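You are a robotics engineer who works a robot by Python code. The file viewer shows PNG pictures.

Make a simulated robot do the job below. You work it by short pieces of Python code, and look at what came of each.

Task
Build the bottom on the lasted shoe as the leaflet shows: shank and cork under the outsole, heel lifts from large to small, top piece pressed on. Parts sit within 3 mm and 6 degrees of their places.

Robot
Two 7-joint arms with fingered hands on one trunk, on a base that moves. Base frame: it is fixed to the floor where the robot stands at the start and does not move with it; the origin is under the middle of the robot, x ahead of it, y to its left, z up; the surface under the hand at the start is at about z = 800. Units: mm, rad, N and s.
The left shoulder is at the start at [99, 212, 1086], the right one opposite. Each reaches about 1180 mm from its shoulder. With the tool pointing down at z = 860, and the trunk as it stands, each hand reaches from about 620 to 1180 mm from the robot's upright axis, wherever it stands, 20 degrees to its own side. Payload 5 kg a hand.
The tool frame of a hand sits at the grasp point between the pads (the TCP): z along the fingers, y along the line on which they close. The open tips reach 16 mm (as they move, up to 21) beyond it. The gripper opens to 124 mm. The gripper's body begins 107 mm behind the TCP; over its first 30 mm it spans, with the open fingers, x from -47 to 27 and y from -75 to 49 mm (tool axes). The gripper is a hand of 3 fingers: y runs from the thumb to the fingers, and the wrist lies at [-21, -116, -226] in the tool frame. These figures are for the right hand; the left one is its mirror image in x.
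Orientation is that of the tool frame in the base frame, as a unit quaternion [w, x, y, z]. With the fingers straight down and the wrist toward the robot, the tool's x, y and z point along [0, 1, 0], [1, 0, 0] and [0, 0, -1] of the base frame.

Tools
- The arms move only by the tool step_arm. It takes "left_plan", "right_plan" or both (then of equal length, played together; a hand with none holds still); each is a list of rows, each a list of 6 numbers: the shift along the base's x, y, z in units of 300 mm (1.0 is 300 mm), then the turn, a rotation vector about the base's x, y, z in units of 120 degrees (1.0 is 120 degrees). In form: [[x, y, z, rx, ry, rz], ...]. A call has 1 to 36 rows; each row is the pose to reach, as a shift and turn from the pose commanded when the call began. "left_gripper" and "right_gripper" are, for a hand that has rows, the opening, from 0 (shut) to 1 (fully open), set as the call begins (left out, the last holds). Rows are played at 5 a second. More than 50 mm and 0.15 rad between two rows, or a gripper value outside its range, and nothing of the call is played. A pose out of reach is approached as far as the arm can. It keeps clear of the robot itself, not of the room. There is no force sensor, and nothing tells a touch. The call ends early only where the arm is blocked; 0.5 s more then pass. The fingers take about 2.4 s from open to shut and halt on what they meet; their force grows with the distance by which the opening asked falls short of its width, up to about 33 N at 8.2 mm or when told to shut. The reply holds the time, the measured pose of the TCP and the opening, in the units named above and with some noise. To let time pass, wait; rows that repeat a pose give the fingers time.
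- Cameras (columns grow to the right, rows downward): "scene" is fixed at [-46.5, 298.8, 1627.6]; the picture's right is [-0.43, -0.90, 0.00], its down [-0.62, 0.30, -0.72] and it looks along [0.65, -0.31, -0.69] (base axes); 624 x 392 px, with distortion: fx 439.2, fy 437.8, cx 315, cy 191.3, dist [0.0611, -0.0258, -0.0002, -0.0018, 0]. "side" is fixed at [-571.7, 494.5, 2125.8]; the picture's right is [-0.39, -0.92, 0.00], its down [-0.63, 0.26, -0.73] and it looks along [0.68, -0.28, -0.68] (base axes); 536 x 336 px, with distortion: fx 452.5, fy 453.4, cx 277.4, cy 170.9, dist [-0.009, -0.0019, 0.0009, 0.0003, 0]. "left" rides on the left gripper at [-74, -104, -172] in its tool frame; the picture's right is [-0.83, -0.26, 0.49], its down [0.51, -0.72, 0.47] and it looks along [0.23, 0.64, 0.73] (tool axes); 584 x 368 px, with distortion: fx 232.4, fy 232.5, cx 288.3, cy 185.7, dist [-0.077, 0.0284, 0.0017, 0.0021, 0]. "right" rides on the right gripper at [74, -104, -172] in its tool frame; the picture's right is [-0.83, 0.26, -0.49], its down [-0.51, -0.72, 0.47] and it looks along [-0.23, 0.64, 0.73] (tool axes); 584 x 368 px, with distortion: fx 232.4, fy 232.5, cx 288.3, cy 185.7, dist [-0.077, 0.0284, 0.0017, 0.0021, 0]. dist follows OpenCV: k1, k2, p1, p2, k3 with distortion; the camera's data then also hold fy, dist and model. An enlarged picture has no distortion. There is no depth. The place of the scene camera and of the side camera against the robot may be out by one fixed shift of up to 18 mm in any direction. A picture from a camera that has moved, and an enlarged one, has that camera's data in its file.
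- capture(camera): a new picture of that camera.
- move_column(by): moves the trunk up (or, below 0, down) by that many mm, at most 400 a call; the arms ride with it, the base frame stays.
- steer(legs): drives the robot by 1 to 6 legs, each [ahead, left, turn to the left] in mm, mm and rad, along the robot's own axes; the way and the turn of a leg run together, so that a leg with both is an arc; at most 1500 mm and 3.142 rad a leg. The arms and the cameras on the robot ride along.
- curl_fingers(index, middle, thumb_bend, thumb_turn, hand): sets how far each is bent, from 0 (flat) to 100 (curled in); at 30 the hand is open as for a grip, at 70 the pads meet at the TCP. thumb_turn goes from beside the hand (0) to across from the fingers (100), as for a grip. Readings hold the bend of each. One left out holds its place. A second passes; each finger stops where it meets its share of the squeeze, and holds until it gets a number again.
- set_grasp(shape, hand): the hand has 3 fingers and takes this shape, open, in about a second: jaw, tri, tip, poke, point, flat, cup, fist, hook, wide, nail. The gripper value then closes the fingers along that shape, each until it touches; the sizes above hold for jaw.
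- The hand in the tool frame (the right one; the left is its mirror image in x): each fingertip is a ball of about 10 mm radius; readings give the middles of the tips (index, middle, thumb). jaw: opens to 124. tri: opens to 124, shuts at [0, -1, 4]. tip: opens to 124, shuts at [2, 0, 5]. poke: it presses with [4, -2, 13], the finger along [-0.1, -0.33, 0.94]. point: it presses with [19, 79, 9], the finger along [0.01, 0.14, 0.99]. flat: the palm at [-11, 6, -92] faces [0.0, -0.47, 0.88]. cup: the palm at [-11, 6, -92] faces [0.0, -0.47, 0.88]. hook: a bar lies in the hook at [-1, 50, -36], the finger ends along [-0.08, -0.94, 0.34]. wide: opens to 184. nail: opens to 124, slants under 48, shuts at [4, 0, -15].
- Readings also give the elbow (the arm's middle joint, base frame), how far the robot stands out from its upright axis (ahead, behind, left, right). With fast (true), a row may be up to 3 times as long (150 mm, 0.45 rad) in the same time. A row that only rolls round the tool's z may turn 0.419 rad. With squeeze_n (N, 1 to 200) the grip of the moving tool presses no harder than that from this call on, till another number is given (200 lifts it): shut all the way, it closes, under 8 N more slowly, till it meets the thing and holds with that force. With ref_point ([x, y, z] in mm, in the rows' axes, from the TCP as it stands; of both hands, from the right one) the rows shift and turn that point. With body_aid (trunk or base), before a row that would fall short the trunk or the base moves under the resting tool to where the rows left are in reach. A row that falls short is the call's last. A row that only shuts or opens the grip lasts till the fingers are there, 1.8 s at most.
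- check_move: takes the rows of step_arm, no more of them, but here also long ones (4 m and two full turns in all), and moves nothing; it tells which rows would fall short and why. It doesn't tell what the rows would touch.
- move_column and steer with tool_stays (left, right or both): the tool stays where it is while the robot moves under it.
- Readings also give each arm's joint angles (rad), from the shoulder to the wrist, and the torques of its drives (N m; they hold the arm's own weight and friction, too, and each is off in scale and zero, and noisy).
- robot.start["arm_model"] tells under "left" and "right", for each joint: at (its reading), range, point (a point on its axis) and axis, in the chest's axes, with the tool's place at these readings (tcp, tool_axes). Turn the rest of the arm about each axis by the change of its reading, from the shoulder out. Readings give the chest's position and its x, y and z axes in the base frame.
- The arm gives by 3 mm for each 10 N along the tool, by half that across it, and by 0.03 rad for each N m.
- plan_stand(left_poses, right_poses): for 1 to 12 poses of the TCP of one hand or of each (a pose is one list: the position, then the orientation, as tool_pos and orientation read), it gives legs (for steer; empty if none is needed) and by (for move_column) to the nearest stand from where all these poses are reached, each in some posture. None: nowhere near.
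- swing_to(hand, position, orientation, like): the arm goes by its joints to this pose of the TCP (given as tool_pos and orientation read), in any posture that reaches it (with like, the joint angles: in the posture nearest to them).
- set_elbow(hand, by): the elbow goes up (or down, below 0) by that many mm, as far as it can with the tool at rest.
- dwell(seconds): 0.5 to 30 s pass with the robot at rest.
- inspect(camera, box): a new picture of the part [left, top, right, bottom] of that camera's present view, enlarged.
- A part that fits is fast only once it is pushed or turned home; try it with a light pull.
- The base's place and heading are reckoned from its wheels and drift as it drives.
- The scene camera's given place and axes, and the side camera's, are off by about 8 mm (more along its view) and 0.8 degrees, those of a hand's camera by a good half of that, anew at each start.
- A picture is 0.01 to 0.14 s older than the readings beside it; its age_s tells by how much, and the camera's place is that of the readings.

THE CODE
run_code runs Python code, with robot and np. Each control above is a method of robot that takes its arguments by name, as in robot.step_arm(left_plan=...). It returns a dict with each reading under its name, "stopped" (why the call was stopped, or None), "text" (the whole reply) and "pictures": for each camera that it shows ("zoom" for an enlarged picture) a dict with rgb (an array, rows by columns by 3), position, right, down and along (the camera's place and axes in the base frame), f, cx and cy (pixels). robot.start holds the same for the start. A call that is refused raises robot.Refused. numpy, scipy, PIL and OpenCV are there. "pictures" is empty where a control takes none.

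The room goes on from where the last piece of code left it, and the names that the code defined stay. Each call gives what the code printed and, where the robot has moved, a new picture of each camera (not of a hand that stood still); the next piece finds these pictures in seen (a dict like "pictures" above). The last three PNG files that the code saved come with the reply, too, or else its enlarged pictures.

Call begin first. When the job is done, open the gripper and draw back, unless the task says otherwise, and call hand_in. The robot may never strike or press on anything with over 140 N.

Request:
begin()

```text
The code runs in /workdir/runs/start0.
time_s: 0.0
left_tool_pos: [498.9, 433.0, 1133.5]
left_orientation: [0.0, 0.707, 0.707, 0.0]
left_opening: 123.5
left_shape: jaw
left_bend: [30.0, 30.0, 30.0, 97.0]
left_fingertips: [[-8.7, 71.0, 3.3], [16.4, 70.9, 4.9], [-0.3, -72.1, 2.0]]
left_joint angles: [0.581, 1.525, 0.833, 2.25, 1.63, -1.7, 0.651]
left_joint torques: [10.64, 30.62, 11.22, -6.55, -0.87, 1.47, 0.2]
left_elbow: [124.3, 689.6, 1091.0]
right_tool_pos: [697.2, -69.7, 1210.1]
right_orientation: [-0.001, 0.707, 0.707, 0.0]
right_opening: 123.5
right_shape: jaw
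right_bend: [30.0, 30.0, 30.0, 97.0]
right_fingertips: [[9.4, 70.7, 4.5], [-16.4, 71.8, 4.8], [-0.1, -71.4, 1.9]]
right_joint angles: [2.368, 0.567, -0.972, 1.864, -1.888, 1.977, -2.033]
right_joint torques: [36.09, -1.64, 13.12, -5.38, -1.62, -0.28, -0.57]
right_elbow: [508.5, -443.8, 1174.0]
trunk travel left (down, up): [-275.0, 288.0]
robot x, y, heading: [0.0, 0.1, 0.002]
stands out: [792.0, 297.0, 773.0, 534.0]
chest position: [82.4, 0.4, 1098.4]
chest axes: [[0.8074, 0.0, -0.59], [0.0, 1.0, 0.0], [0.59, 0.0, 0.8074]]
at 0 s; pictures: scene, right, left, side
```

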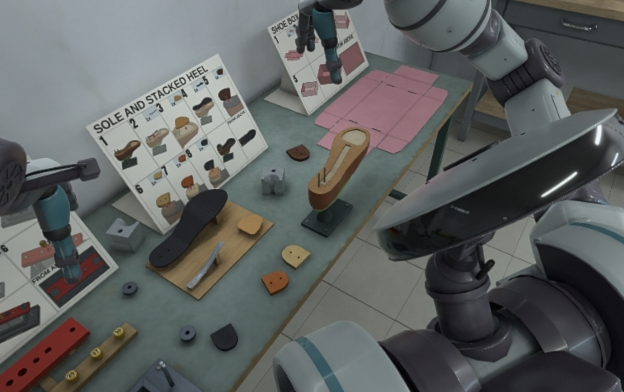

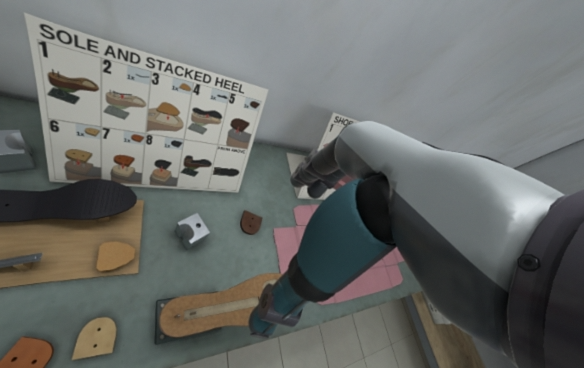

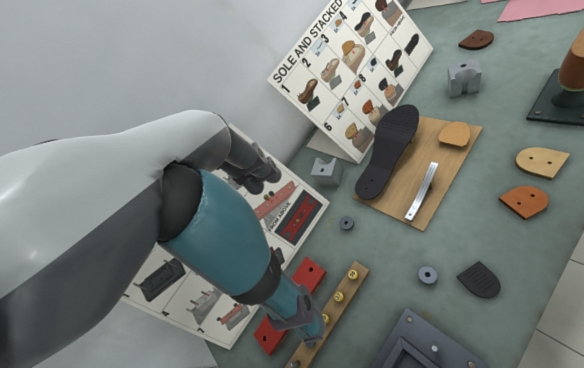

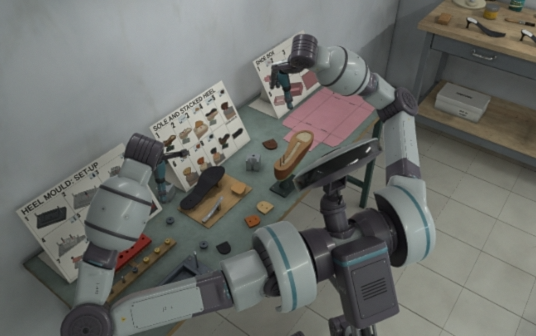

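```python
import numpy as np, cv2
from PIL import Image
print(robot.start.keys())
for k,v in robot.start['pictures'].items():
    print(k,{a:(b if a!='rgb' else b.shape) for a,b in v.items()})
def save(p,name,s=1):
    im=Image.fromarray(p['rgb'])
    if s!=1: im=im.resize((im.width*s,im.height*s),Image.LANCZOS)
    im.save(name)
r=robot.inspect(camera='right',box=[20,10,280,200])
print({a:(b if a!='rgb' else b.shape) for a,b in r['pictures']['zoom'].items()})
save(r['pictures']['zoom'],'a.png')
r=robot.inspect(camera='scene',box=[80,50,280,240])
save(r['pictures']['zoom'],'b.png')
r=robot.inspect(camera='scene',box=[130,110,390,360])
save(r['pictures']['zoom'],'c.png')
```

```text
dict_keys(['stopped', 'text', 'time_s', 'left_tool_pos', 'left_orientation', 'left_opening', 'left_shape', 'left_bend', 'left_fingertips', 'left_joint angles', 'left_joint torques', 'left_elbow', 'right_tool_pos', 'right_orientation', 'right_opening', 'right_shape', 'right_bend', 'right_fingertips', 'right_joint angles', 'right_joint torques', 'right_elbow', 'trunk travel left (down, up)', 'robot x, y, heading', 'stands out', 'chest position', 'chest axes', 'pictures', 'arm_model'])
scene {'position': array([ -46.5,  298.8, 1627.6]), 'right': array([-0.4346, -0.9006,  0.    ]), 'down': array([-0.6231,  0.3007, -0.7221]), 'along': array([ 0.6503, -0.3138, -0.6918]), 'f': 439.2, 'cx': 315.0, 'cy': 191.3, 'fy': 437.8, 'dist': array([ 0.0611, -0.0258, -0.0002, -0.0018,  0.    ]), 'model': 'radial', 'age_s': 0.021, 'rgb': (392, 624, 3)}
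right {'position': array([ 592.2,    3.8, 1381.5]), 'right': array([ 0.262 , -0.8294,  0.4933]), 'down': array([-0.7214, -0.5079, -0.4709]), 'along': array([ 0.6412, -0.2325, -0.7313]), 'f': 232.4, 'cx': 288.3, 'cy': 185.7, 'fy': 232.5, 'dist': array([-0.077 ,  0.0284,  0.0017,  0.0021,  0.    ]), 'model': 'radial', 'age_s': 0.027, 'rgb': (368, 584, 3)}
left {'position': array([ 395.5,  359.5, 1306.8]), 'right': array([-0.261 , -0.8303, -0.4924]), 'down': array([-0.7215,  0.5066, -0.472 ]), 'along': array([ 0.6414,  0.2321, -0.7313]), 'f': 232.4, 'cx': 288.3, 'cy': 185.7, 'fy': 232.5, 'dist': array([-0.077 ,  0.0284,  0.0017,  0.0021,  0.    ]), 'model': 'radial', 'age_s': 0.024, 'rgb': (368, 584, 3)}
side {'position': array([-571.7,  494.5, 2125.8]), 'right': array([-0.3872, -0.922 ,  0.    ]), 'down': array([-0.626 ,  0.2629, -0.7342]), 'along': array([ 0.6769, -0.2843, -0.6789]), 'f': 452.5, 'cx': 277.4, 'cy': 170.9, 'fy': 453.4, 'dist': array([-0.009 , -0.0019,  0.0009,  0.0003,  0.    ]), 'model': 'radial', 'age_s': 0.049, 'rgb': (336, 536, 3)}
{'position': array([ 592.2,    3.8, 1381.5]), 'right': array([ 0.262 , -0.8294,  0.4933]), 'down': array([-0.7214, -0.5079, -0.4709]), 'along': array([ 0.6412, -0.2325, -0.7313]), 'f': 430.8, 'cx': 563.8, 'cy': 345.1, 'age_s': 0.027, 'rgb': (372, 584, 3)}
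at 0 s; pictures: a.png, b.png, c.png
```

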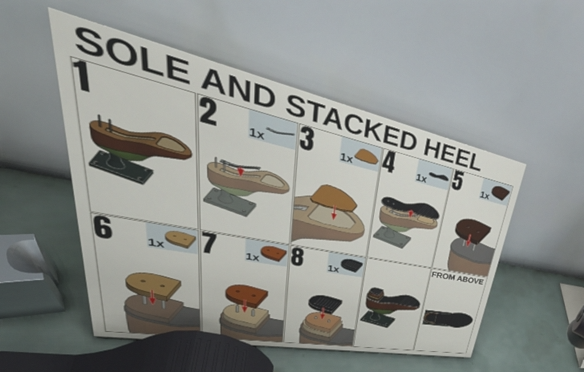

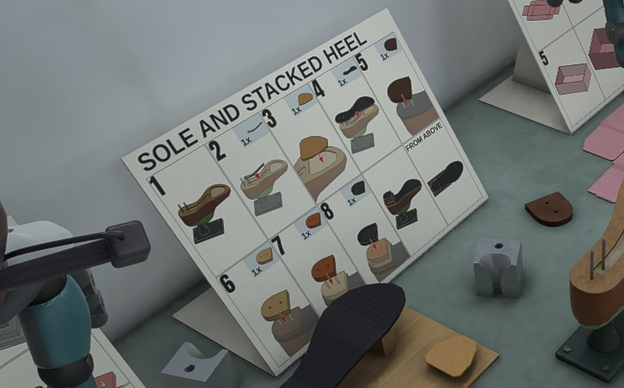

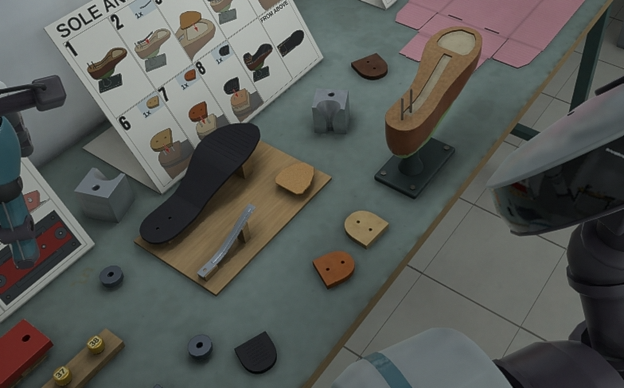

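```python
def zoom(cam,box,name=None):
    r=robot.inspect(camera=cam,box=[int(b) for b in box])
    p=r['pictures']['zoom']
    if name: save(p,name)
    return p
def tile(ps,name,cols=2):
    ims=[p['rgb'] if isinstance(p,dict) else p for p in ps]
    h=max(i.shape[0] for i in ims); w=max(i.shape[1] for i in ims)
    rows=(len(ims)+cols-1)//cols
    o=np.zeros((h*rows,w*cols,3),np.uint8)
    for k,i in enumerate(ims):
        o[(k//cols)*h:(k//cols)*h+i.shape[0],(k%cols)*w:(k%cols)*w+i.shape[1]]=i
    Image.fromarray(o).save(name)
tile([zoom('right',b) for b in ([35,40,150,120],[135,65,250,145],[40,115,155,195],[140,125,255,200])],'a.png')
tile([zoom('right',b) for b in ([150,250,310,350],[0,290,130,368],[0,170,160,290],[165,190,275,260])],'b.png')
tile([zoom('left',b) for b in ([340,95,490,235],[485,135,584,230],[400,240,520,310],[440,15,584,130])],'c.png')
```

```text
at 0 s; pictures: a.png, b.png, c.png
```

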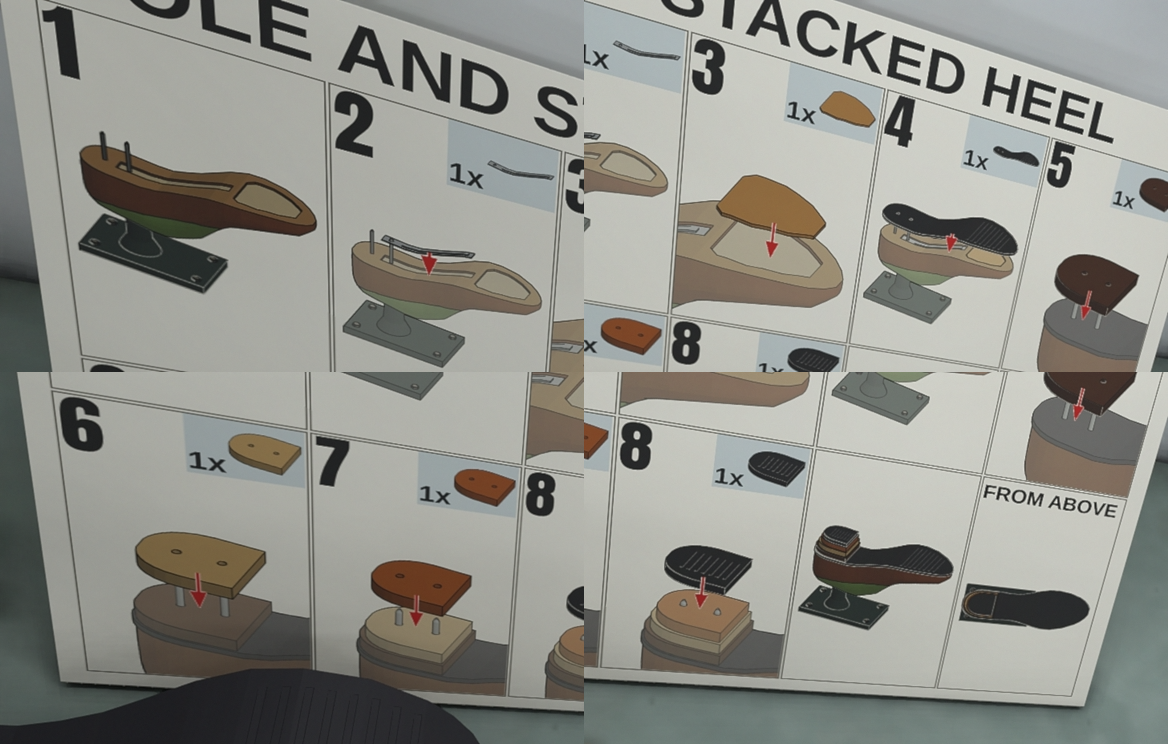

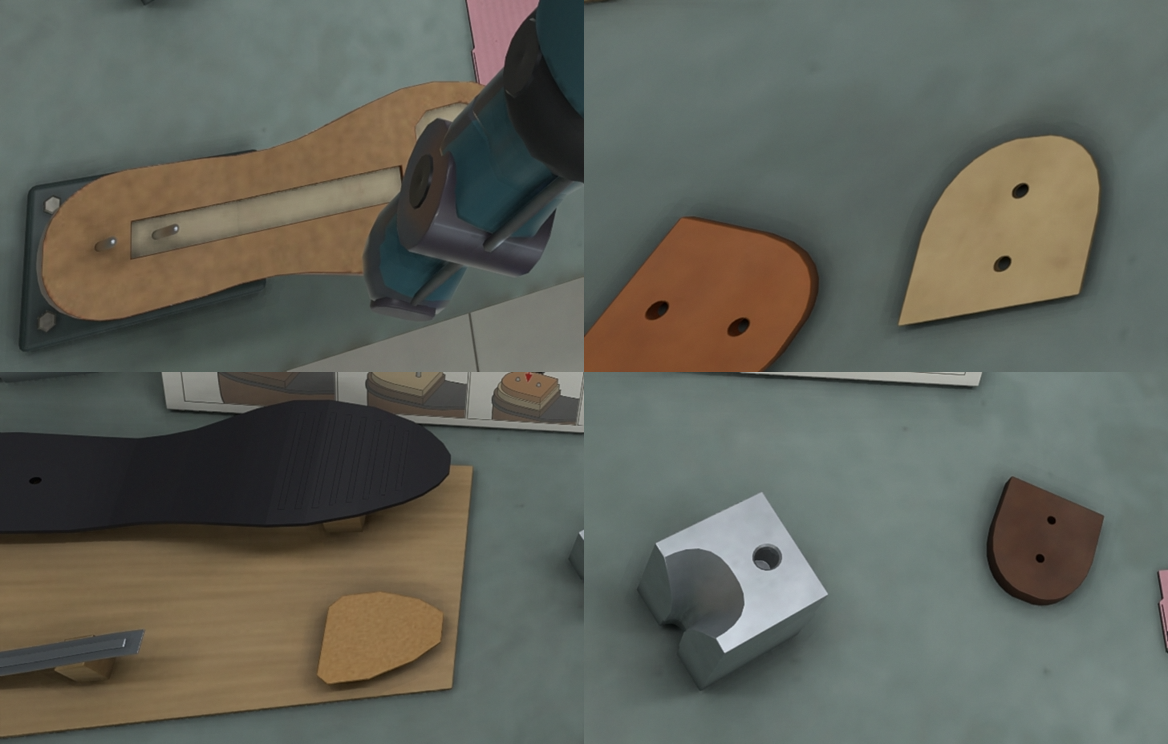

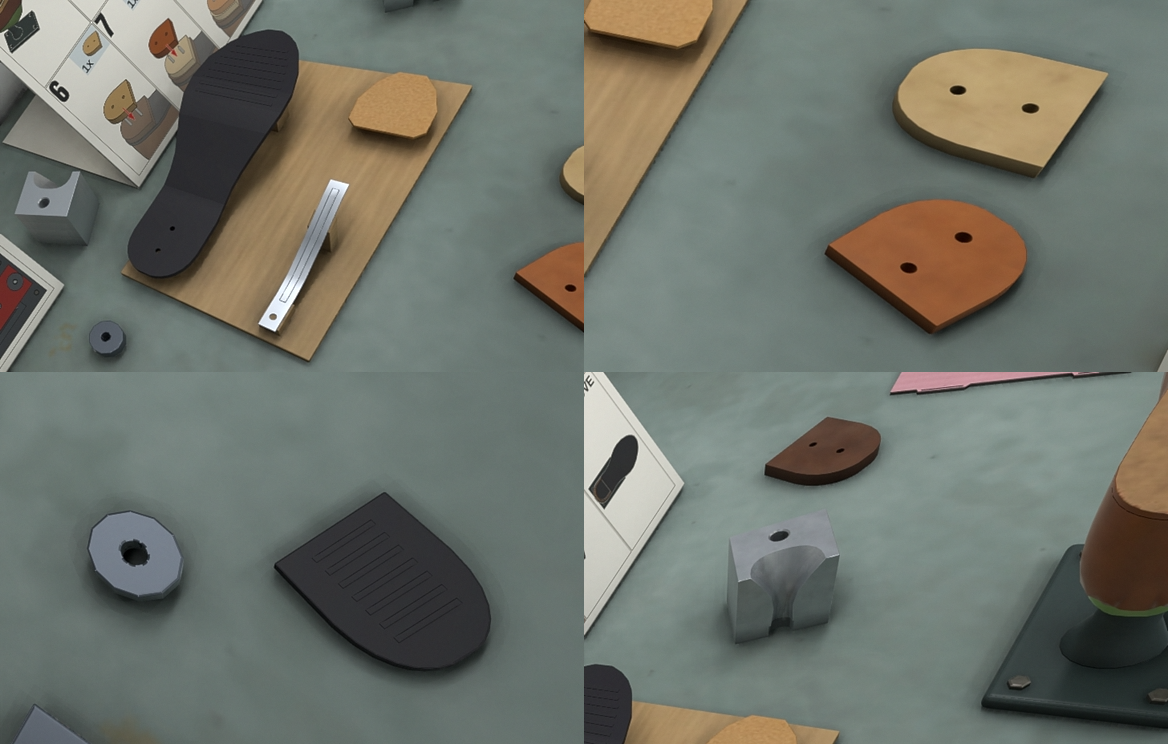

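```python
from scipy.spatial.transform import Rotation as Rot
from scipy.optimize import least_squares
np.set_printoptions(precision=2,suppress=True,linewidth=160)
def camR(p): 
    M=np.array([p['right'],p['down'],p['along']]).T
    u,s,vt=np.linalg.svd(M); return u@vt
def K(p): return np.array([[p['f'],0,p['cx']],[0,p.get('fy',p['f']),p['cy']],[0,0,1.]])
def ray(p,uv):
    uv=np.array(uv,float).reshape(-1,1,2)
    d=p.get('dist',None)
    n=cv2.undistortPointsIter(uv,K(p),np.array(d,float) if d is not None else np.zeros(5),None,None,(3,50,1e-9)).reshape(-1,2)
    v=np.c_[n,np.ones(len(n))]@camR(p).T
    return v/np.linalg.norm(v,axis=1,keepdims=True)
def proj(p,X):
    X=np.array(X,float).reshape(-1,3)
    c=(X-p['position'])@camR(p)
    d=p.get('dist',None)
    o,_=cv2.projectPoints(c,np.zeros(3),np.zeros(3),K(p),np.array(d,float) if d is not None else np.zeros(5))
    return o.reshape(-1,2)
def onz(p,uv,z):
    v=ray(p,uv); t=(z-p['position'][2])/v[:,2]
    return p['position']+v*t[:,None]
def tri(obs):
    A=np.zeros((3,3));b=np.zeros(3)
    for p,uv in obs:
        v=ray(p,uv)[0];M=np.eye(3)-np.outer(v,v);A+=M;b+=M@p['position']
    X=np.linalg.solve(A,b)
    return X,[float(np.round(np.linalg.norm(np.cross(X-p['position'],ray(p,uv)[0])),1)) for p,uv in obs]
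S=robot.start['pictures']
sc,ri,le=S['scene'],S['right'],S['left']
pts={'dark':[(sc,(298,153)),(ri,(251,222)),(le,(477,39))],
'tan':[(sc,(295,256)),(ri,(96,338)),(le,(543,162))],
'orange':[(sc,(275,282)),(le,(525,202))],
'top':[(sc,(224,337)),(le,(479,280))],
'cork':[(sc,(251,223)),(ri,(116,255)),(le,(455,132))],
'mouldhole':[(sc,(275,174)),(ri,(197,230)),(le,(464,66))],
'boardcorner':[(sc,(273,224)),(ri,(138,273)),(le,(482,127))],
'shankfront':[(sc,(223,243)),(ri,(40,259)),(le,(434,163))],
'soletoe':[(sc,(224,192)),(ri,(137,200)),(le,(414,107))],
'pin1':[(sc,(318.5,174)),(ri,(187,314.5))],
'pin2':[(sc,(325.5,168)),(ri,(207,311))],
}
for k,o in pts.items(): print(k,*tri(o))
print(robot.start['arm_model'])
```

```text
dark [ 904.77 -106.42  815.16] [13.7, 4.2, 13.5]
tan [557.75  57.72 807.16] [9.5, 2.2, 9.7]
orange [513.74 124.12 797.65] [8.2, 8.2]
top [436.97 265.42 790.63] [6.8, 6.8]
cork [689.65 117.7  821.51] [10.2, 2.4, 11.4]
mouldhole [800.31   8.05 858.81] [13.6, 5.7, 16.5]
boardcorner [679.25  64.45 802.77] [10.5, 1.9, 11.3]
shankfront [633.76 203.45 848.69] [9.0, 3.0, 11.2]
soletoe [794.91 147.68 849.06] [10.3, 1.6, 9.0]
pin1 [632.44 -43.22 955.46] [4.9, 4.9]
pin2 [648.14 -69.8  952.03] [5.4, 5.4]
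{'left': {'at': [0.58154, 1.52507, 0.83287, 2.24921, 1.62979, -1.69943, 0.65031], 'range': [[-1.15192, 2.96706], [-0.40143, 2.56563], [-2.56563, 2.56563], [0.03491, 2.51327], [-2.86234, 2.86234], [-2.00713, 2.00713], [-3.00197, 3.00197]], 'point': [[20.0, 127.9, 0.0], [20.0, 211.7, 0.0], [23.6, 355.1, -5.5], [37.6, 690.8, 17.2], [56.8, 634.6, 150.4], [88.6, 454.3, 388.3], [141.2, 454.3, 372.4]], 'axis': [[0.0, -1.0, 0.0], [0.8356, 0.0, 0.5493], [-0.0251, -0.999, 0.0381], [0.9874, -0.0307, -0.1552], [-0.1059, 0.6007, -0.7925], [-0.1755, -0.7957, -0.5797], [-0.9571, 0.0, 0.2898]], 'slides': [False, False, False, False, False, False, False], 'tcp': [315.1, 432.9, 274.6], 'tool_axes': [[0.0001, 1.0, 0.0003], [0.8074, -0.0003, 0.59], [0.59, 0.0001, -0.8074]]}, 'right': {'at': [2.36894, 0.56688, -0.97267, 1.86384, -1.88862, 1.97659, -2.03261], 'range': [[-1.15192, 2.96706], [-0.40143, 2.56563], [-2.56563, 2.56563], [0.03491, 2.51327], [-2.86234, 2.86234], [-2.00713, 2.00713], [-3.00197, 3.00197]], 'point': [[20.0, -128.0, 0.0], [20.0, -211.7, 0.0], [104.5, -288.8, 86.7], [298.3, -443.6, 314.5], [280.9, -338.6, 414.2], [203.0, -91.6, 566.1], [255.7, -91.6, 550.2]], 'axis': [[0.0, -1.0, 0.0], [0.7161, 0.0, -0.698], [0.5888, -0.5371, 0.6041], [-0.8029, -0.4749, 0.3603], [-0.2595, 0.8225, 0.5061], [-0.2589, 0.4456, -0.857], [0.9573, 0.0, -0.2892]], 'slides': [False, False, False, False, False, False, False], 'tcp': [429.6, -70.3, 452.5], 'tool_axes': [[0.0, 1.0, 0.0], [0.8071, 0.0, 0.5904], [0.5904, 0.0, -0.8071]]}}
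at 0 s; pictures: none, as the robot has not moved
```

```python
R0=np.array([[0,1,0],[1,0,0],[0,0,-1.]]).T
def Rz(d): return Rot.from_euler('z',d,degrees=True).as_matrix()
def Ryaw(d): return Rz(d)@R0
def q2R(q): return Rot.from_quat([q[1],q[2],q[3],q[0]]).as_matrix()
def R2q(R):
    q=Rot.from_matrix(R).as_quat(); return [float(q[3]),float(q[0]),float(q[1]),float(q[2])]
def pose(p,R): return [float(x) for x in p]+R2q(R)
print('table edge',onz(sc,[(238,385),(472,83),(350,238)],800))
print('leaflet base',onz(sc,[(163,235),(268,148)],800))
print('shoe',onz(sc,[(316,192),(355,129)],925))
zl=zoom('left',[485,135,584,230]); 
print('tan',onz(zl,[(958-584,90),(1030-584,108),(1108-584,73),(1043-584,167)],808))
print('orange',onz(zl,[(963-584,237),(908-584,268),(829-584,246),(936-584,326)],808))
zl=zoom('left',[400,240,520,310]); print('top',onz(zl,[(275,563-372),(385,492-372),(465,655-372)],806))
zl=zoom('right',[165,190,275,260]); print('dark',onz(zl,[(1040-584,558-372),(1051-584,520-372),(1012-584,477-372),(1104-584,515-372)],808))
zl=zoom('left',[340,95,490,235]); print('shank',onz(zl,[(270,326),(340,183)],835)); print('sole',onz(zl,[(157,250),(172,228),(280,32)],835))
for h,ps in [('right',[pose([640,-55,950],Ryaw(30))]),('right',[pose([640,-55,950],Ryaw(30)),pose([610,240,840],Ryaw(30)),pose([720,260,840],Ryaw(30)),pose([690,118,820],Ryaw(30))]),
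             ('right',[pose([905,-106,815],Ryaw(100))]),('right',[pose([558,58,815],Ryaw(-70))]),('right',[pose([514,124,815],Ryaw(-130))]),('right',[pose([437,265,815],Ryaw(120))]),
             ('left',[pose([640,-55,950],Ryaw(30))]),('left',[pose([558,58,815],Ryaw(-70))]),('left',[pose([514,124,815],Ryaw(-130))]),('left',[pose([437,265,815],Ryaw(120))])]:
    r=robot.plan_stand(**{h+'_poses':ps}); print(h,np.round(ps[-1][:3]),r['text'])
```

```text
table edge [[ 325.79  276.73  800.  ]
 [ 996.57 -837.26  800.  ]
 [ 544.79  -81.75  800.  ]]
leaflet base [[753.3  325.68 800.  ]
 [964.76 -31.05 800.  ]]
shoe [[ 610.83  -20.96  925.  ]
 [ 787.35 -224.06  925.  ]]
tan [[580.31  53.97 808.  ]
 [558.38  43.14 808.  ]
 [557.38  12.45 808.  ]
 [533.11  61.19 808.  ]]
orange [[520.71 104.82 808.  ]
 [518.51 129.57 808.  ]
 [541.41 144.51 808.  ]
 [492.79 140.46 808.  ]]
top [[455.94 287.11 806.  ]
 [463.21 242.01 806.  ]
 [411.61 256.55 806.  ]]
dark [[ 895.75 -114.35  808.  ]
 [ 919.17 -111.4   808.  ]
 [ 930.92  -81.71  808.  ]
 [ 938.22 -138.02  808.  ]]
shank [[574.54 299.33 835.  ]
 [652.19 191.93 835.  ]]
sole [[679.8  337.92 835.  ]
 [692.04 316.82 835.  ]
 [824.52 131.92 835.  ]]
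right [640. -55. 950.] legs: []
by: 0.0
right [690. 118. 820.] legs: []
by: 0.0
right [ 905. -106.  815.] legs: [[150.0, 0.0, 0.0]]
by: 0.0
right [558.  58. 815.] legs: []
by: 0.0
right [514. 124. 815.] legs: []
by: 0.0
right [437. 265. 815.] legs: []
by: 0.0
left [640. -55. 950.] legs: []
by: 0.0
left [558.  58. 815.] legs: []
by: 0.0
left [514. 124. 815.] legs: []
by: 0.0
left [437. 265. 815.] legs: []
by: 0.0
at 0 s; pictures: scene, side, 018_zoom.png, 019_zoom.png, 020_zoom.png
```

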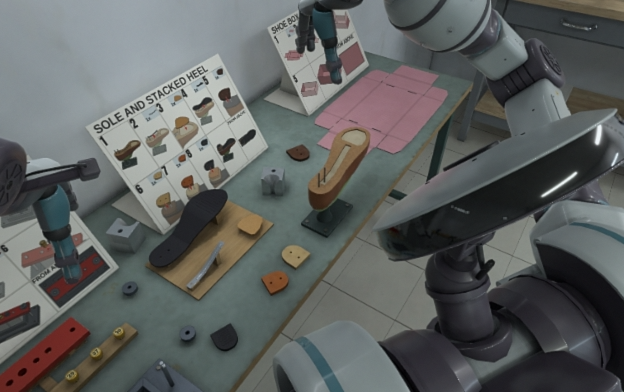

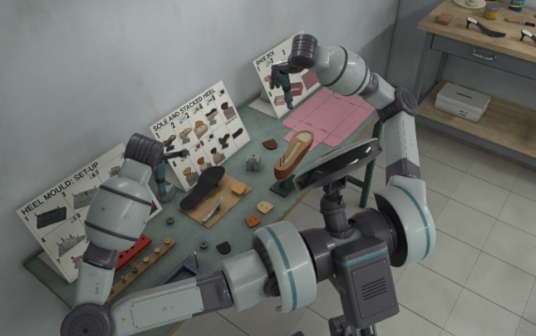

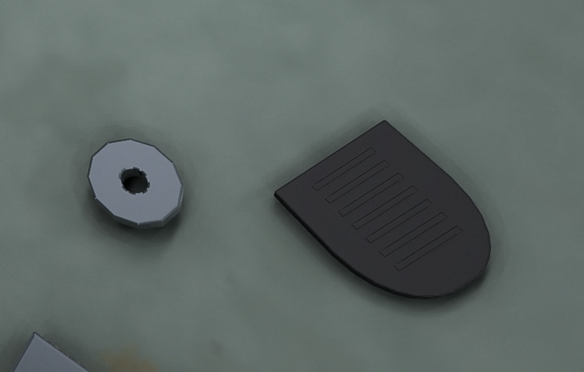

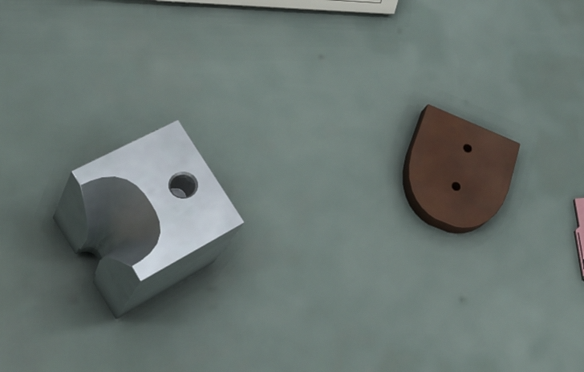

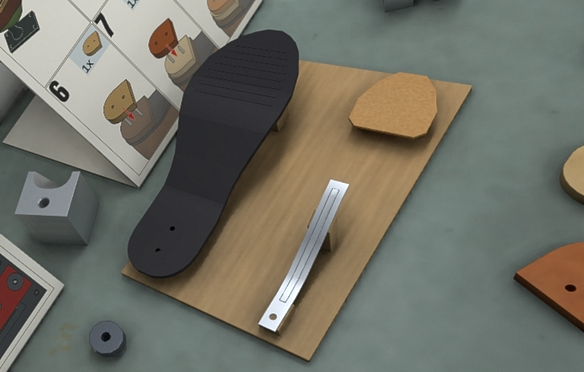

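```python
import time
for i in range(4):
    t=time.time(); r=robot.dwell(seconds=0.5)
    print(r['right_tool_pos'],r['right_orientation'],r['left_tool_pos'],r['left_orientation'],r['time_s'],round(time.time()-t,2))
for i in range(3):
    t=time.time(); r=robot.capture(camera='right'); p=r['pictures']['right']
    with np.printoptions(precision=4): print(p['position'],p['right'],p['along'],r.get('right_tool_pos'),round(time.time()-t,2))
print(r.keys()); print(r['text'])
t=time.time(); r=robot.inspect(camera='right',box=[50,300,147,361]); print(r.keys(),time.time()-t); print(r['text'])
```

```text
[697.2, -69.8, 1210.1] [-0.001, 0.707, 0.707, 0.0] [498.9, 433.0, 1133.4] [0.0, 0.707, 0.707, 0.0] 0.5 0.46
[697.2, -69.7, 1210.1] [-0.001, 0.707, 0.707, 0.0] [498.9, 433.0, 1133.5] [0.0, 0.707, 0.707, 0.0] 1.0 0.49
[697.2, -69.7, 1210.1] [-0.001, 0.707, 0.707, 0.0] [498.9, 433.0, 1133.5] [0.0, 0.707, 0.707, 0.0] 1.5 0.45
[697.2, -69.7, 1210.1] [-0.001, 0.707, 0.707, 0.0] [498.9, 433.0, 1133.5] [0.0, 0.707, 0.707, 0.0] 2.0 0.54
[ 592.1    3.8 1381.5] [ 0.262  -0.8294  0.4933] [ 0.6412 -0.2325 -0.7313] None 1.24
[ 592.1    3.8 1381.5] [ 0.262  -0.8294  0.4933] [ 0.6412 -0.2325 -0.7313] None 1.07
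[ 592.1    3.8 1381.5] [ 0.262  -0.8294  0.4933] [ 0.6412 -0.2325 -0.7313] None 0.83
dict_keys(['stopped', 'text', 'taken', 'pictures'])
taken
dict_keys(['stopped', 'text', '5.54 times; it has an f, cx and cy of its own', 'pictures']) 0.6917295455932617
5.54 times; it has an f, cx and cy of its own
at 2 s; pictures: scene, side, 039_zoom.png
```

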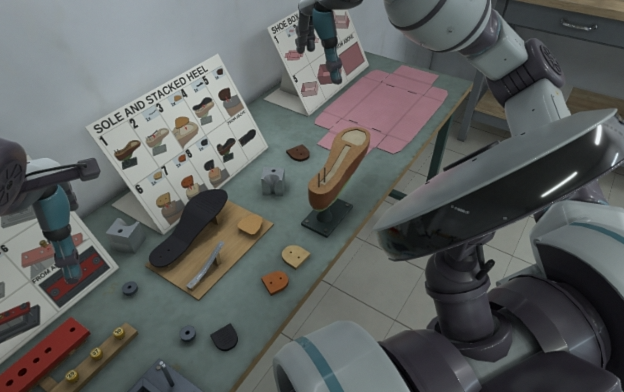

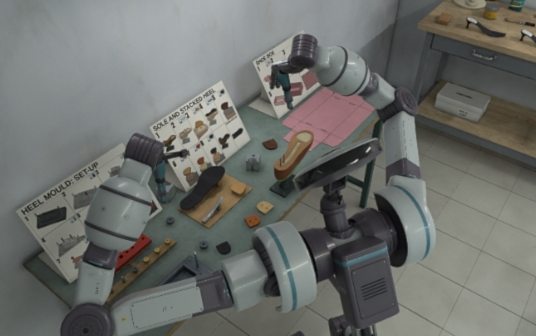

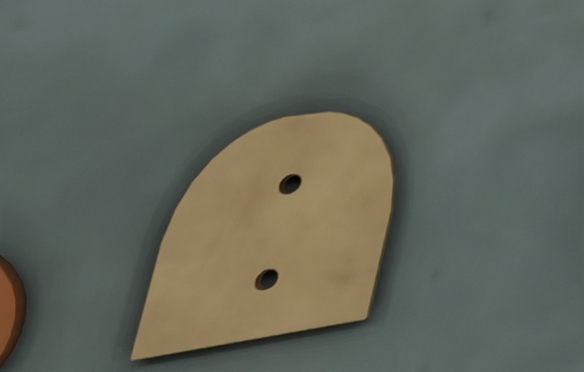

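```python
ST={'r':r if 'right_tool_pos' in r else robot.dwell(seconds=0.5)}
CMD={}
def meas(h): return np.array(ST['r'][h+'_tool_pos']),q2R(ST['r'][h+'_orientation'])
def sync(h): CMD[h]=meas(h)
sync('left');sync('right')
def upd(r):
    if 'right_tool_pos' in r: ST['r']=r
    return r
def yaw_of(R): return float(np.degrees(np.arctan2(R[1,1],R[0,1])))
def show(h):
    r=ST['r'];p,R=meas(h)
    print(h,'pos',p,'yaw %.1f'%yaw_of(R),'z',np.round(R[:,2],3),'open',r[h+'_opening'],'err',p-CMD[h][0],'q',np.round(r[h+'_joint angles'],2),'elb',r[h+'_elbow'],'stop',r['stopped'])
def mkrows(h,wps,step=30,astep=0.1):
    p0,Ra=CMD[h]; rows=[]; pp,Rp=p0,Ra
    for p,R in wps:
        p=np.array(p,float); R=Rp if R is None else R
        rv=Rot.from_matrix(R@Rp.T).as_rotvec()
        n=max(1,int(np.ceil(max(np.linalg.norm(p-pp)/step,np.linalg.norm(rv)/astep))))
        for i in range(1,n+1):
            rows.append((pp+(p-pp)*i/n,Rot.from_rotvec(rv*i/n).as_matrix()@Rp))
        pp,Rp=p,R
    return rows
def rel(h,rows):
    p0,Ra=CMD[h]
    return [[float(x) for x in np.r_[(p-p0)/300,Rot.from_matrix(R@Ra.T).as_rotvec()/np.radians(120)]] for p,R in rows]
def path(h,wps,step=30,astep=0.1,grip=None,quiet=False,hold=0,**kw):
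    rows=mkrows(h,wps,step,astep); rows+= [rows[-1]]*hold
    while rows:
        n=0
        while n<min(36,len(rows)) and Rot.from_matrix(rows[n][1]@CMD[h][1].T).magnitude()<2.0: n+=1
        a={h+'_plan':rel(h,rows[:n])}
        if grip is not None: a[h+'_gripper']=float(grip)
        r=upd(robot.step_arm(**a,**kw))
        if r['stopped']:
            print('STOPPED',r['stopped']); show(h); sync(h); return False
        CMD[h]=rows[n-1]; rows=rows[n:]
        if np.linalg.norm(meas(h)[0]-CMD[h][0])>30: print('far off'); print(r['text']); sync(h); return False
    if not quiet: show(h)
    return True
def goto(h,p,R=None,**kw): return path(h,[(p,R)],**kw)
def check(h,wps,step=45,astep=0.14):
    rows=mkrows(h,wps,step,astep)
    if len(rows)>36: rows=[rows[int(i)] for i in np.linspace(0,len(rows)-1,36)]
    r=robot.check_move(**{h+'_plan':rel(h,rows)}); print(r['text']); return r
check('right',[([660,-80,1120],Ryaw(35))])
goto('right',[660,-80,1120],Ryaw(35))
print(ST['r']['text'])
```

```text
every row is in reach
right fingertips at the last pose, as now bent (base frame): [[712.0, -32.0, 1116.0], [728.0, -52.0, 1115.0], [600.0, -122.0, 1118.0]]
right pos [ 659.3  -81.  1119.8] yaw 35.0 z [ 0.01 -0.   -1.  ] open 123.6 err [-0.7 -1.  -0.2] q [ 2.22  0.77 -0.98  2.04 -1.68  1.59 -2.52] elb [459.9, -523.5, 1114.4] stop None
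time_s: 4.4
left_tool_pos: [498.9, 432.9, 1133.7]
left_orientation: [0.0, 0.707, 0.707, 0.0]
left_opening: 123.5
left_shape: jaw
left_bend: [30.0, 30.0, 30.0, 97.0]
left_fingertips: [[-8.7, 71.0, 3.3], [16.4, 70.9, 4.9], [-0.3, -72.1, 2.0]]
left_joint angles: [0.581, 1.524, 0.833, 2.25, 1.628, -1.698, 0.651]
left_joint torques: [9.91, 30.99, 11.56, -5.81, -0.9, 1.27, 0.2]
left_elbow: [124.3, 689.6, 1091.0]
right_tool_pos: [659.3, -81.0, 1119.8]
right_orientation: [0.004, 0.462, 0.887, 0.0]
right_opening: 123.6
right_shape: jaw
right_bend: [30.0, 30.0, 30.0, 97.0]
right_fingertips: [[9.4, 70.7, 4.5], [-16.4, 71.8, 4.8], [-0.1, -71.4, 1.9]]
right_joint angles: [2.224, 0.773, -0.983, 2.039, -1.681, 1.587, -2.517]
right_joint torques: [33.38, -2.14, 14.63, -5.26, -1.09, -0.63, -0.63]
right_elbow: [459.9, -523.5, 1114.4]
right joints allow a turn about the tool's z of: [2.094, -0.349]
trunk travel left (down, up): [-275.0, 288.0]
robot x, y, heading: [0.0, 0.1, 0.002]
stands out: [753.0, 297.0, 773.0, 616.0]
chest position: [82.3, 0.3, 1098.8]
chest axes: [[0.8076, 0.0001, -0.5897], [0.0, 1.0, 0.0001], [0.5897, -0.0001, 0.8076]]
at 4 s; pictures: scene, right, side
```

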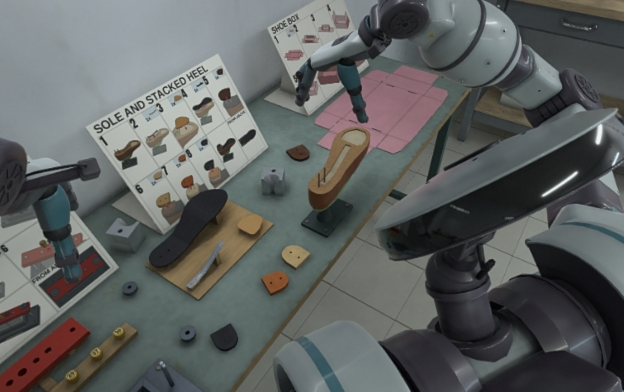

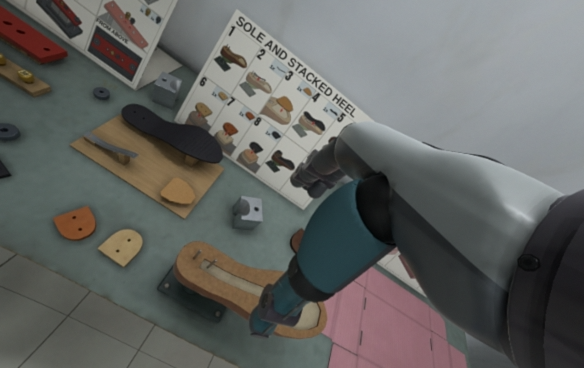

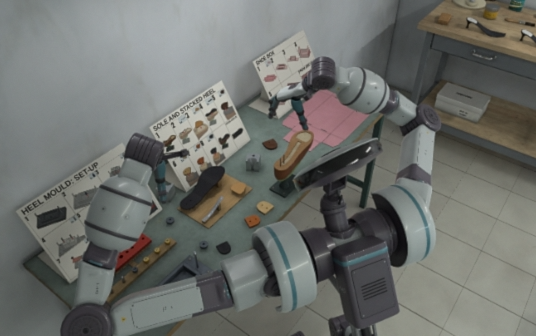

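```python
AM=robot.start['arm_model']
def chest(r=None):
    r=r or ST['r']; return np.array(r['chest position']),np.array(r['chest axes']).T
def fk(h,q,r=None,full=False):
    m=AM[h]; T=np.eye(4); pts=[]
    for i in range(7):
        a=np.array(m['axis'][i]);a/=np.linalg.norm(a);p=np.array(m['point'][i])
        pts.append(T[:3,:3]@p+T[:3,3])
        Ri=Rot.from_rotvec(a*(q[i]-m['at'][i])).as_matrix()
        Ti=np.eye(4);Ti[:3,:3]=Ri;Ti[:3,3]=p-Ri@p;T=T@Ti
    c,C=chest(r)
    P=C@(T[:3,:3]@np.array(m['tcp'])+T[:3,3])+c; R=C@T[:3,:3]@np.array(m['tool_axes']).T
    if full: return P,R,np.array(pts)@C.T+c
    return P,R
P,R,pts=fk('right',ST['r']['right_joint angles'],full=True);print(P,yaw_of(R),R[:,2]);print(pts)
VIEWS=[]
def mosaic(h,n=3):
    out=[]
    W,H=584,368
    for j in range(n):
        for i in range(n):
            if h=='right' and i==n-1 and j>0: continue
            if h=='left' and i==0 and j>0: continue
            out.append(zoom(h,[W*i/n,H*j/n,W*(i+1)/n,H*(j+1)/n]))
    full=robot.capture(camera=h)['pictures'][h]
    v=dict(h=h,z=out,full=full,r=ST['r']); VIEWS.append(v); return v
def Rtilt(yaw,ax=0,ay=0): return Ryaw(yaw)@Rot.from_euler('xy',[ax,ay],degrees=True).as_matrix()
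upd(robot.dwell(seconds=0.5))
mosaic('right');mosaic('left')
for p,R in [([620,60,1050],Rtilt(35)),([680,60,1080],Rtilt(-30)),([700,-120,1080],Rtilt(10,20,0))]:
    check('right',[(p,R)])
    if not goto('right',p,R): break
    upd(robot.dwell(seconds=0.5)); mosaic('right')
tile([v['full'] for v in VIEWS[-4:]],'a.png')
```

```text
[ 659.03  -79.99 1119.99] 34.95882232202958 [ 0.01 -0.   -1.  ]
[[  98.45 -127.7  1086.99]
 [  98.45 -211.4  1086.98]
 [ 201.15 -311.64 1089.3 ]
 [ 461.17 -524.09 1115.06]
 [ 519.4  -417.17 1195.35]
 [ 574.74 -162.94 1345.19]
 [ 602.21 -144.12 1301.36]]
every row is in reach
right fingertips at the last pose, as now bent (base frame): [[672.0, 108.0, 1046.0], [688.0, 88.0, 1045.0], [560.0, 18.0, 1048.0]]
right pos [ 618.7   58.8 1050.8] yaw 34.7 z [ 0.   -0.01 -1.  ] open 123.6 err [-1.3 -1.2  0.8] q [ 2.19  0.54 -1.12  2.13 -1.87  1.58 -2.23] elb [522.6, -431.0, 1106.9] stop None
every row is in reach
right fingertips at the last pose, as now bent (base frame): [[745.0, 32.0, 1076.0], [734.0, 10.0, 1075.0], [617.0, 95.0, 1078.0]]
right pos [ 680.2   58.9 1080.4] yaw -30.3 z [ 0.   -0.01 -1.  ] open 123.6 err [ 0.2 -1.1  0.4] q [ 2.63  0.34 -1.56  1.87 -1.73  1.88 -1.19] elb [515.5, -338.1, 1278.3] stop None
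every row is in reach
right fingertips at the last pose, as now bent (base frame): [[762.0, -100.0, 1052.0], [767.0, -125.0, 1051.0], [632.0, -132.0, 1102.0]]
right pos [ 699.1 -121.  1079.9] yaw 10.4 z [-0.33 -0.06 -0.94] open 123.7 err [-0.9 -1.  -0.1] q [ 2.49  0.75 -1.42  1.81 -1.52  1.66 -2.24] elb [454.5, -511.7, 1198.3] stop None
at 13 s; pictures: scene, right, side, a.png
```

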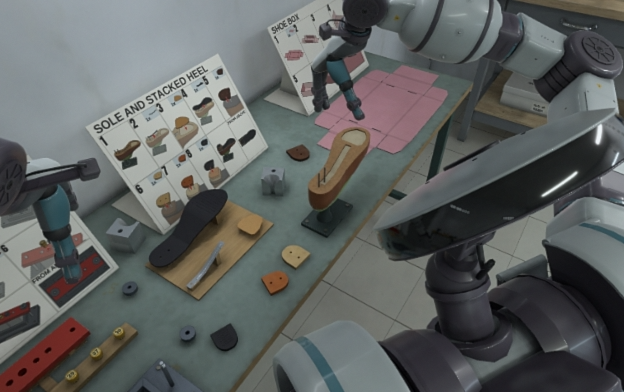

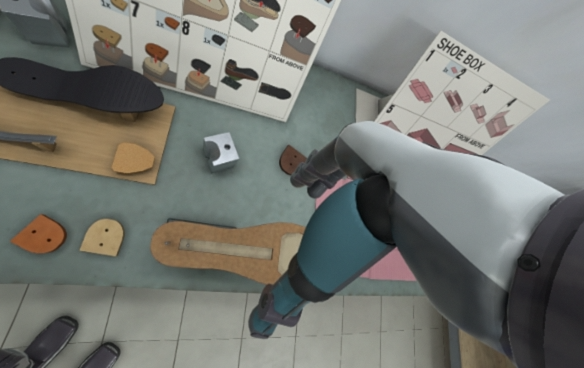

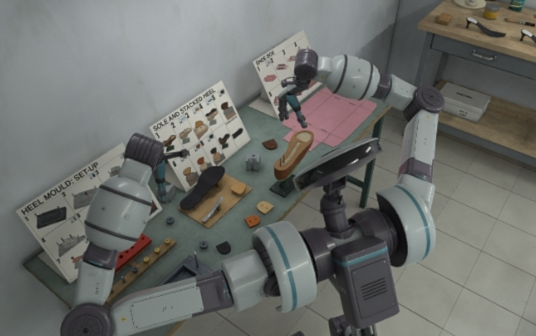

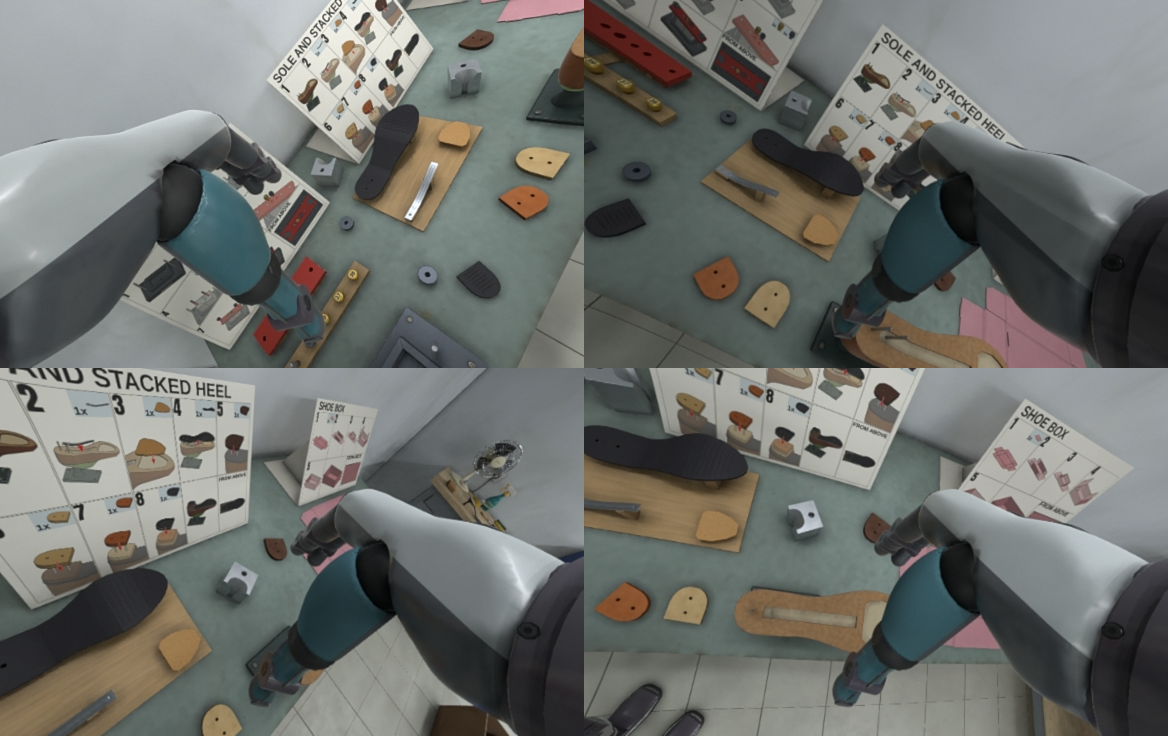

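```python
for p,R in [([680,-60,1080],Rtilt(20,0,-25)),([640,-20,1060],Rtilt(20,-15,15)),([740,-100,1050],Rtilt(-10,25,10)),([650,-40,1030],Rtilt(48,10,0))]:
    c=check('right',[(p,R)])
    if 'every row' not in c['text']: continue
    if not goto('right',p,R): break
    upd(robot.dwell(seconds=0.5)); mosaic('right')
tile([v['full'] for v in VIEWS[-4:]],'a.png')
check('right',[([720,-300,1150],Ryaw(20))])
goto('right',[720,-300,1150],Ryaw(20))
```

```text
every row is in reach
right fingertips at the last pose, as now bent (base frame): [[744.0, -30.0, 1072.0], [753.0, -52.0, 1082.0], [612.0, -86.0, 1078.0]]
right pos [ 679.6  -61.9 1078.9] yaw 19.9 z [ 0.14 -0.4  -0.91] open 123.7 err [-0.4 -1.9 -1.1] q [ 2.6   0.63 -1.54  2.09 -1.92  1.68 -2.22] elb [475.2, -464.6, 1249.9] stop None
every row is in reach
right fingertips at the last pose, as now bent (base frame): [[703.0, 8.0, 1076.0], [713.0, -14.0, 1069.0], [573.0, -39.0, 1040.0]]
right pos [ 639.5  -20.  1060.2] yaw 16.3 z [ 0.16  0.32 -0.94] open 123.7 err [-0.5  0.   0.2] q [ 2.35  0.91 -1.34  2.32 -2.01  1.18 -1.84] elb [414.1, -569.3, 1142.0] stop None
every row is in reach
right fingertips at the last pose, as now bent (base frame): [[804.0, -97.0, 1018.0], [800.0, -121.0, 1013.0], [673.0, -94.0, 1078.0]]
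right pos [ 739.8 -100.9 1049.3] yaw -5.3 z [-0.39  0.23 -0.89] open 123.7 err [-0.2 -0.9 -0.7] q [ 2.37  0.73 -1.39  1.72 -1.52  1.61 -1.95] elb [468.9, -506.0, 1170.1] stop None
every row is in reach
right fingertips at the last pose, as now bent (base frame): [[689.0, 17.0, 1014.0], [708.0, 1.0, 1013.0], [602.0, -94.0, 1040.0]]
right pos [ 650.   -41.3 1030.7] yaw 48.1 z [-0.11 -0.13 -0.98] open 123.7 err [ 0.  -1.3  0.7] q [ 2.34  0.74 -1.33  2.   -1.54  1.41 -2.69] elb [466.9, -511.6, 1147.5] stop None
every row is in reach
right fingertips at the last pose, as now bent (base frame): [[783.0, -268.0, 1146.0], [793.0, -291.0, 1145.0], [652.0, -325.0, 1148.0]]
right pos [ 720.6 -300.1 1150.7] yaw 19.8 z [ 0.  0. -1.] open 123.7 err [ 0.6 -0.1  0.7] q [ 2.42  1.1  -1.22  1.85 -1.58  1.48 -2.71] elb [332.5, -621.1, 1156.7] stop None
at 26 s; pictures: scene, right, side, a.png
```

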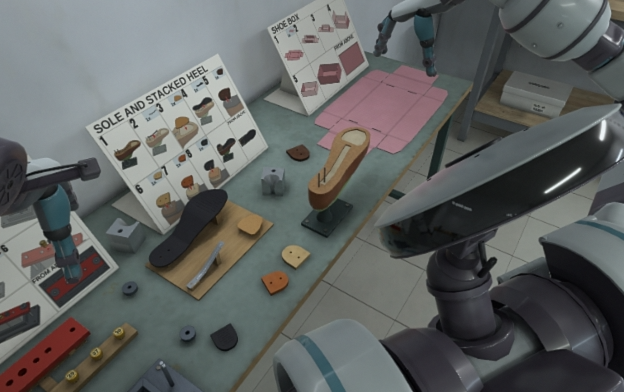

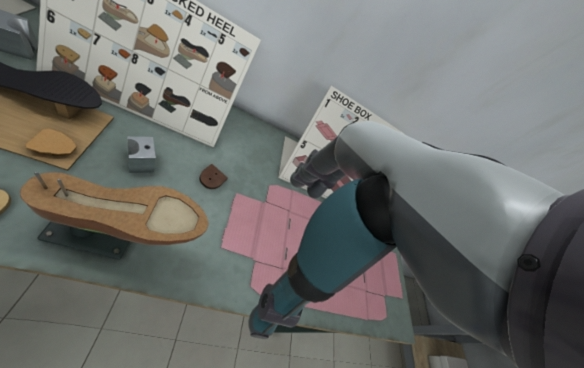

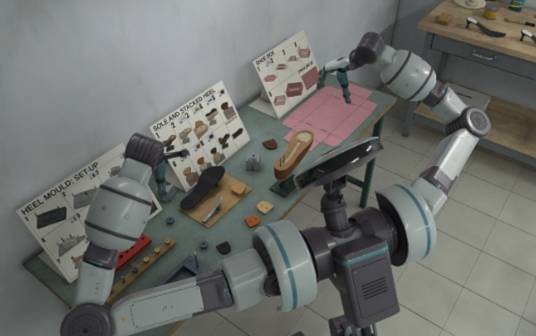

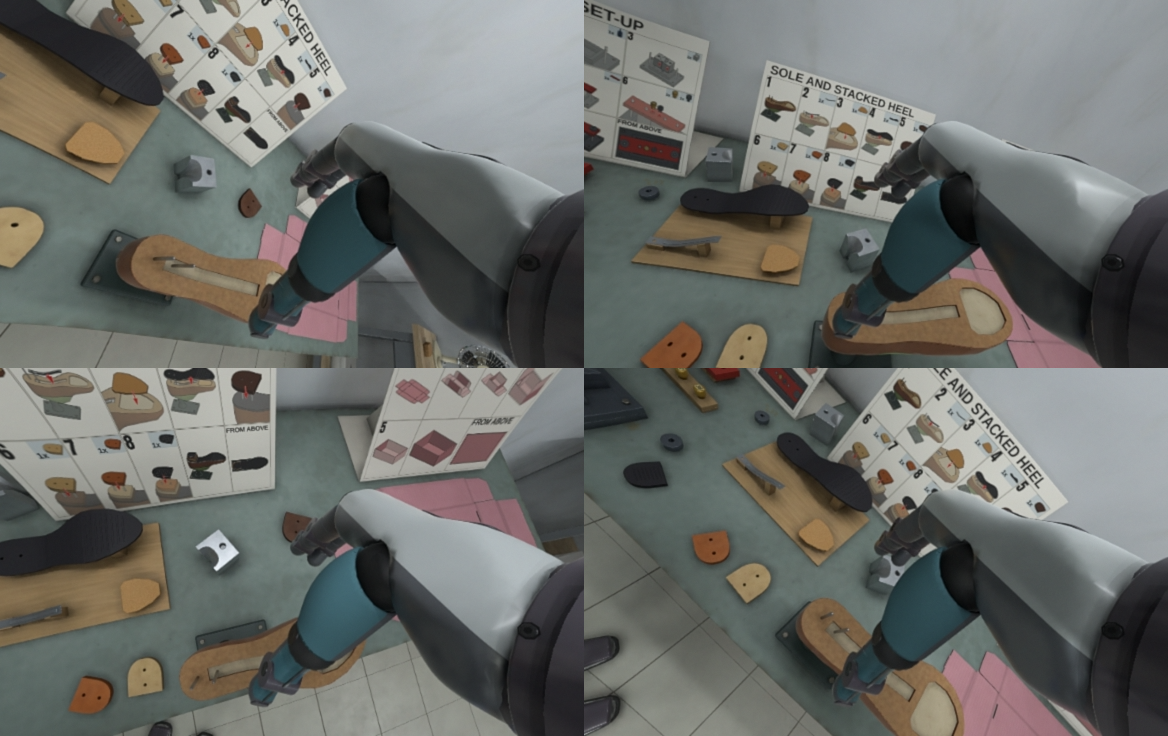

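```python
mosaic('right')
n0=len(VIEWS)
for p,R in [([560,250,1080],Rtilt(0)),([600,180,1060],Rtilt(-30)),([600,230,1070],Rtilt(40)),([640,130,1060],Rtilt(10,20,0)),([600,160,1060],Rtilt(-10,0,22)),([580,160,1050],Rtilt(10,-12,-18)),([640,60,1060],Rtilt(65,10,0)),([560,200,1040],Rtilt(-45,10,-10))]:
    c=check('left',[(p,R)])
    if 'every row' not in c['text']: continue
    if not goto('left',p,R): break
    upd(robot.dwell(seconds=0.5)); mosaic('left')
tile([v['full'] for v in VIEWS[n0:]],'a.png')
```

```text
every row is in reach
left fingertips at the last pose, as now bent (base frame): [[631.0, 241.0, 1076.0], [631.0, 266.0, 1075.0], [488.0, 250.0, 1078.0]]
left pos [ 561.1  250.  1080. ] yaw 0.0 z [ 0.  0. -1.] open 123.7 err [1.1 0.  0. ] q [ 0.27  1.99  0.83  2.37  1.57 -1.26  1.13] elb [195.8, 638.3, 1285.1] stop None
every row is in reach
left fingertips at the last pose, as now bent (base frame): [[657.0, 137.0, 1056.0], [670.0, 158.0, 1055.0], [538.0, 216.0, 1058.0]]
left pos [ 599.8  179.9 1060.3] yaw -30.0 z [ 0.01  0.   -1.  ] open 123.7 err [-0.2 -0.1  0.3] q [ 0.09  2.08  0.89  2.26  1.71 -0.94  0.62] elb [250.3, 616.8, 1297.0] stop None
every row is in reach
left fingertips at the last pose, as now bent (base frame): [[661.0, 269.0, 1066.0], [644.0, 288.0, 1065.0], [545.0, 184.0, 1068.0]]
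left pos [ 600.4  230.3 1071.2] yaw 40.2 z [ 0. -0. -1.] open 123.7 err [0.4 0.3 1.2] q [ 0.22  2.35  0.77  2.28  1.61 -1.44  1.9 ] elb [265.2, 532.6, 1401.9] stop None
every row is in reach
left fingertips at the last pose, as now bent (base frame): [[706.0, 132.0, 1032.0], [702.0, 157.0, 1031.0], [573.0, 118.0, 1083.0]]
left pos [ 639.2  130.1 1060.6] yaw 10.1 z [-0.34 -0.06 -0.94] open 123.7 err [-0.8  0.1  0.6] q [-0.04  2.43  0.95  2.    1.9  -1.27  1.26] elb [348.3, 498.1, 1377.5] stop None
every row is in reach
left fingertips at the last pose, as now bent (base frame): [[669.0, 141.0, 1053.0], [673.0, 164.0, 1062.0], [530.0, 173.0, 1058.0]]
left pos [ 600.3  159.6 1060. ] yaw -10.1 z [ 0.06  0.36 -0.93] open 123.7 err [ 0.3 -0.4  0. ] q [ 0.06  2.4   0.97  2.33  1.44 -1.32  1.17] elb [315.1, 513.0, 1391.4] stop None
left hand would fall short: row 6 (row 6: joint 4 at its end (1 is at the shoulder); short by 4.0 mm and 0.105 rad; the last pose is in reach with the trunk moved by -50.0 mm; with body_aid the robot looks for a place from which the rows are in reach)
left fingertips at the last pose, as now bent (base frame): [[650.0, 167.0, 1063.0], [647.0, 190.0, 1055.0], [512.0, 143.0, 1034.0]]
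left hand would fall short: row 9, 10 (row 9: joint 2, 6 at its end (1 is at the shoulder); short by 6.0 mm and 0.07 rad; another posture of the arm reaches the last pose; with body_aid the robot looks for a place from which the rows are in reach)
left fingertips at the last pose, as now bent (base frame): [[678.0, 119.0, 1044.0], [655.0, 129.0, 1043.0], [610.0, -5.0, 1071.0]]
every row is in reach
left fingertips at the last pose, as now bent (base frame): [[601.0, 143.0, 1026.0], [618.0, 160.0, 1021.0], [511.0, 252.0, 1051.0]]
left pos [ 559.8  199.7 1040.3] yaw -46.7 z [-0.24 -0.   -0.97] open 123.7 err [-0.2 -0.3  0.3] q [-0.12  2.    1.06  2.16  2.07 -1.11  0.18] elb [263.7, 632.7, 1243.7] stop None
at 43 s; pictures: scene, left, side, a.png
```

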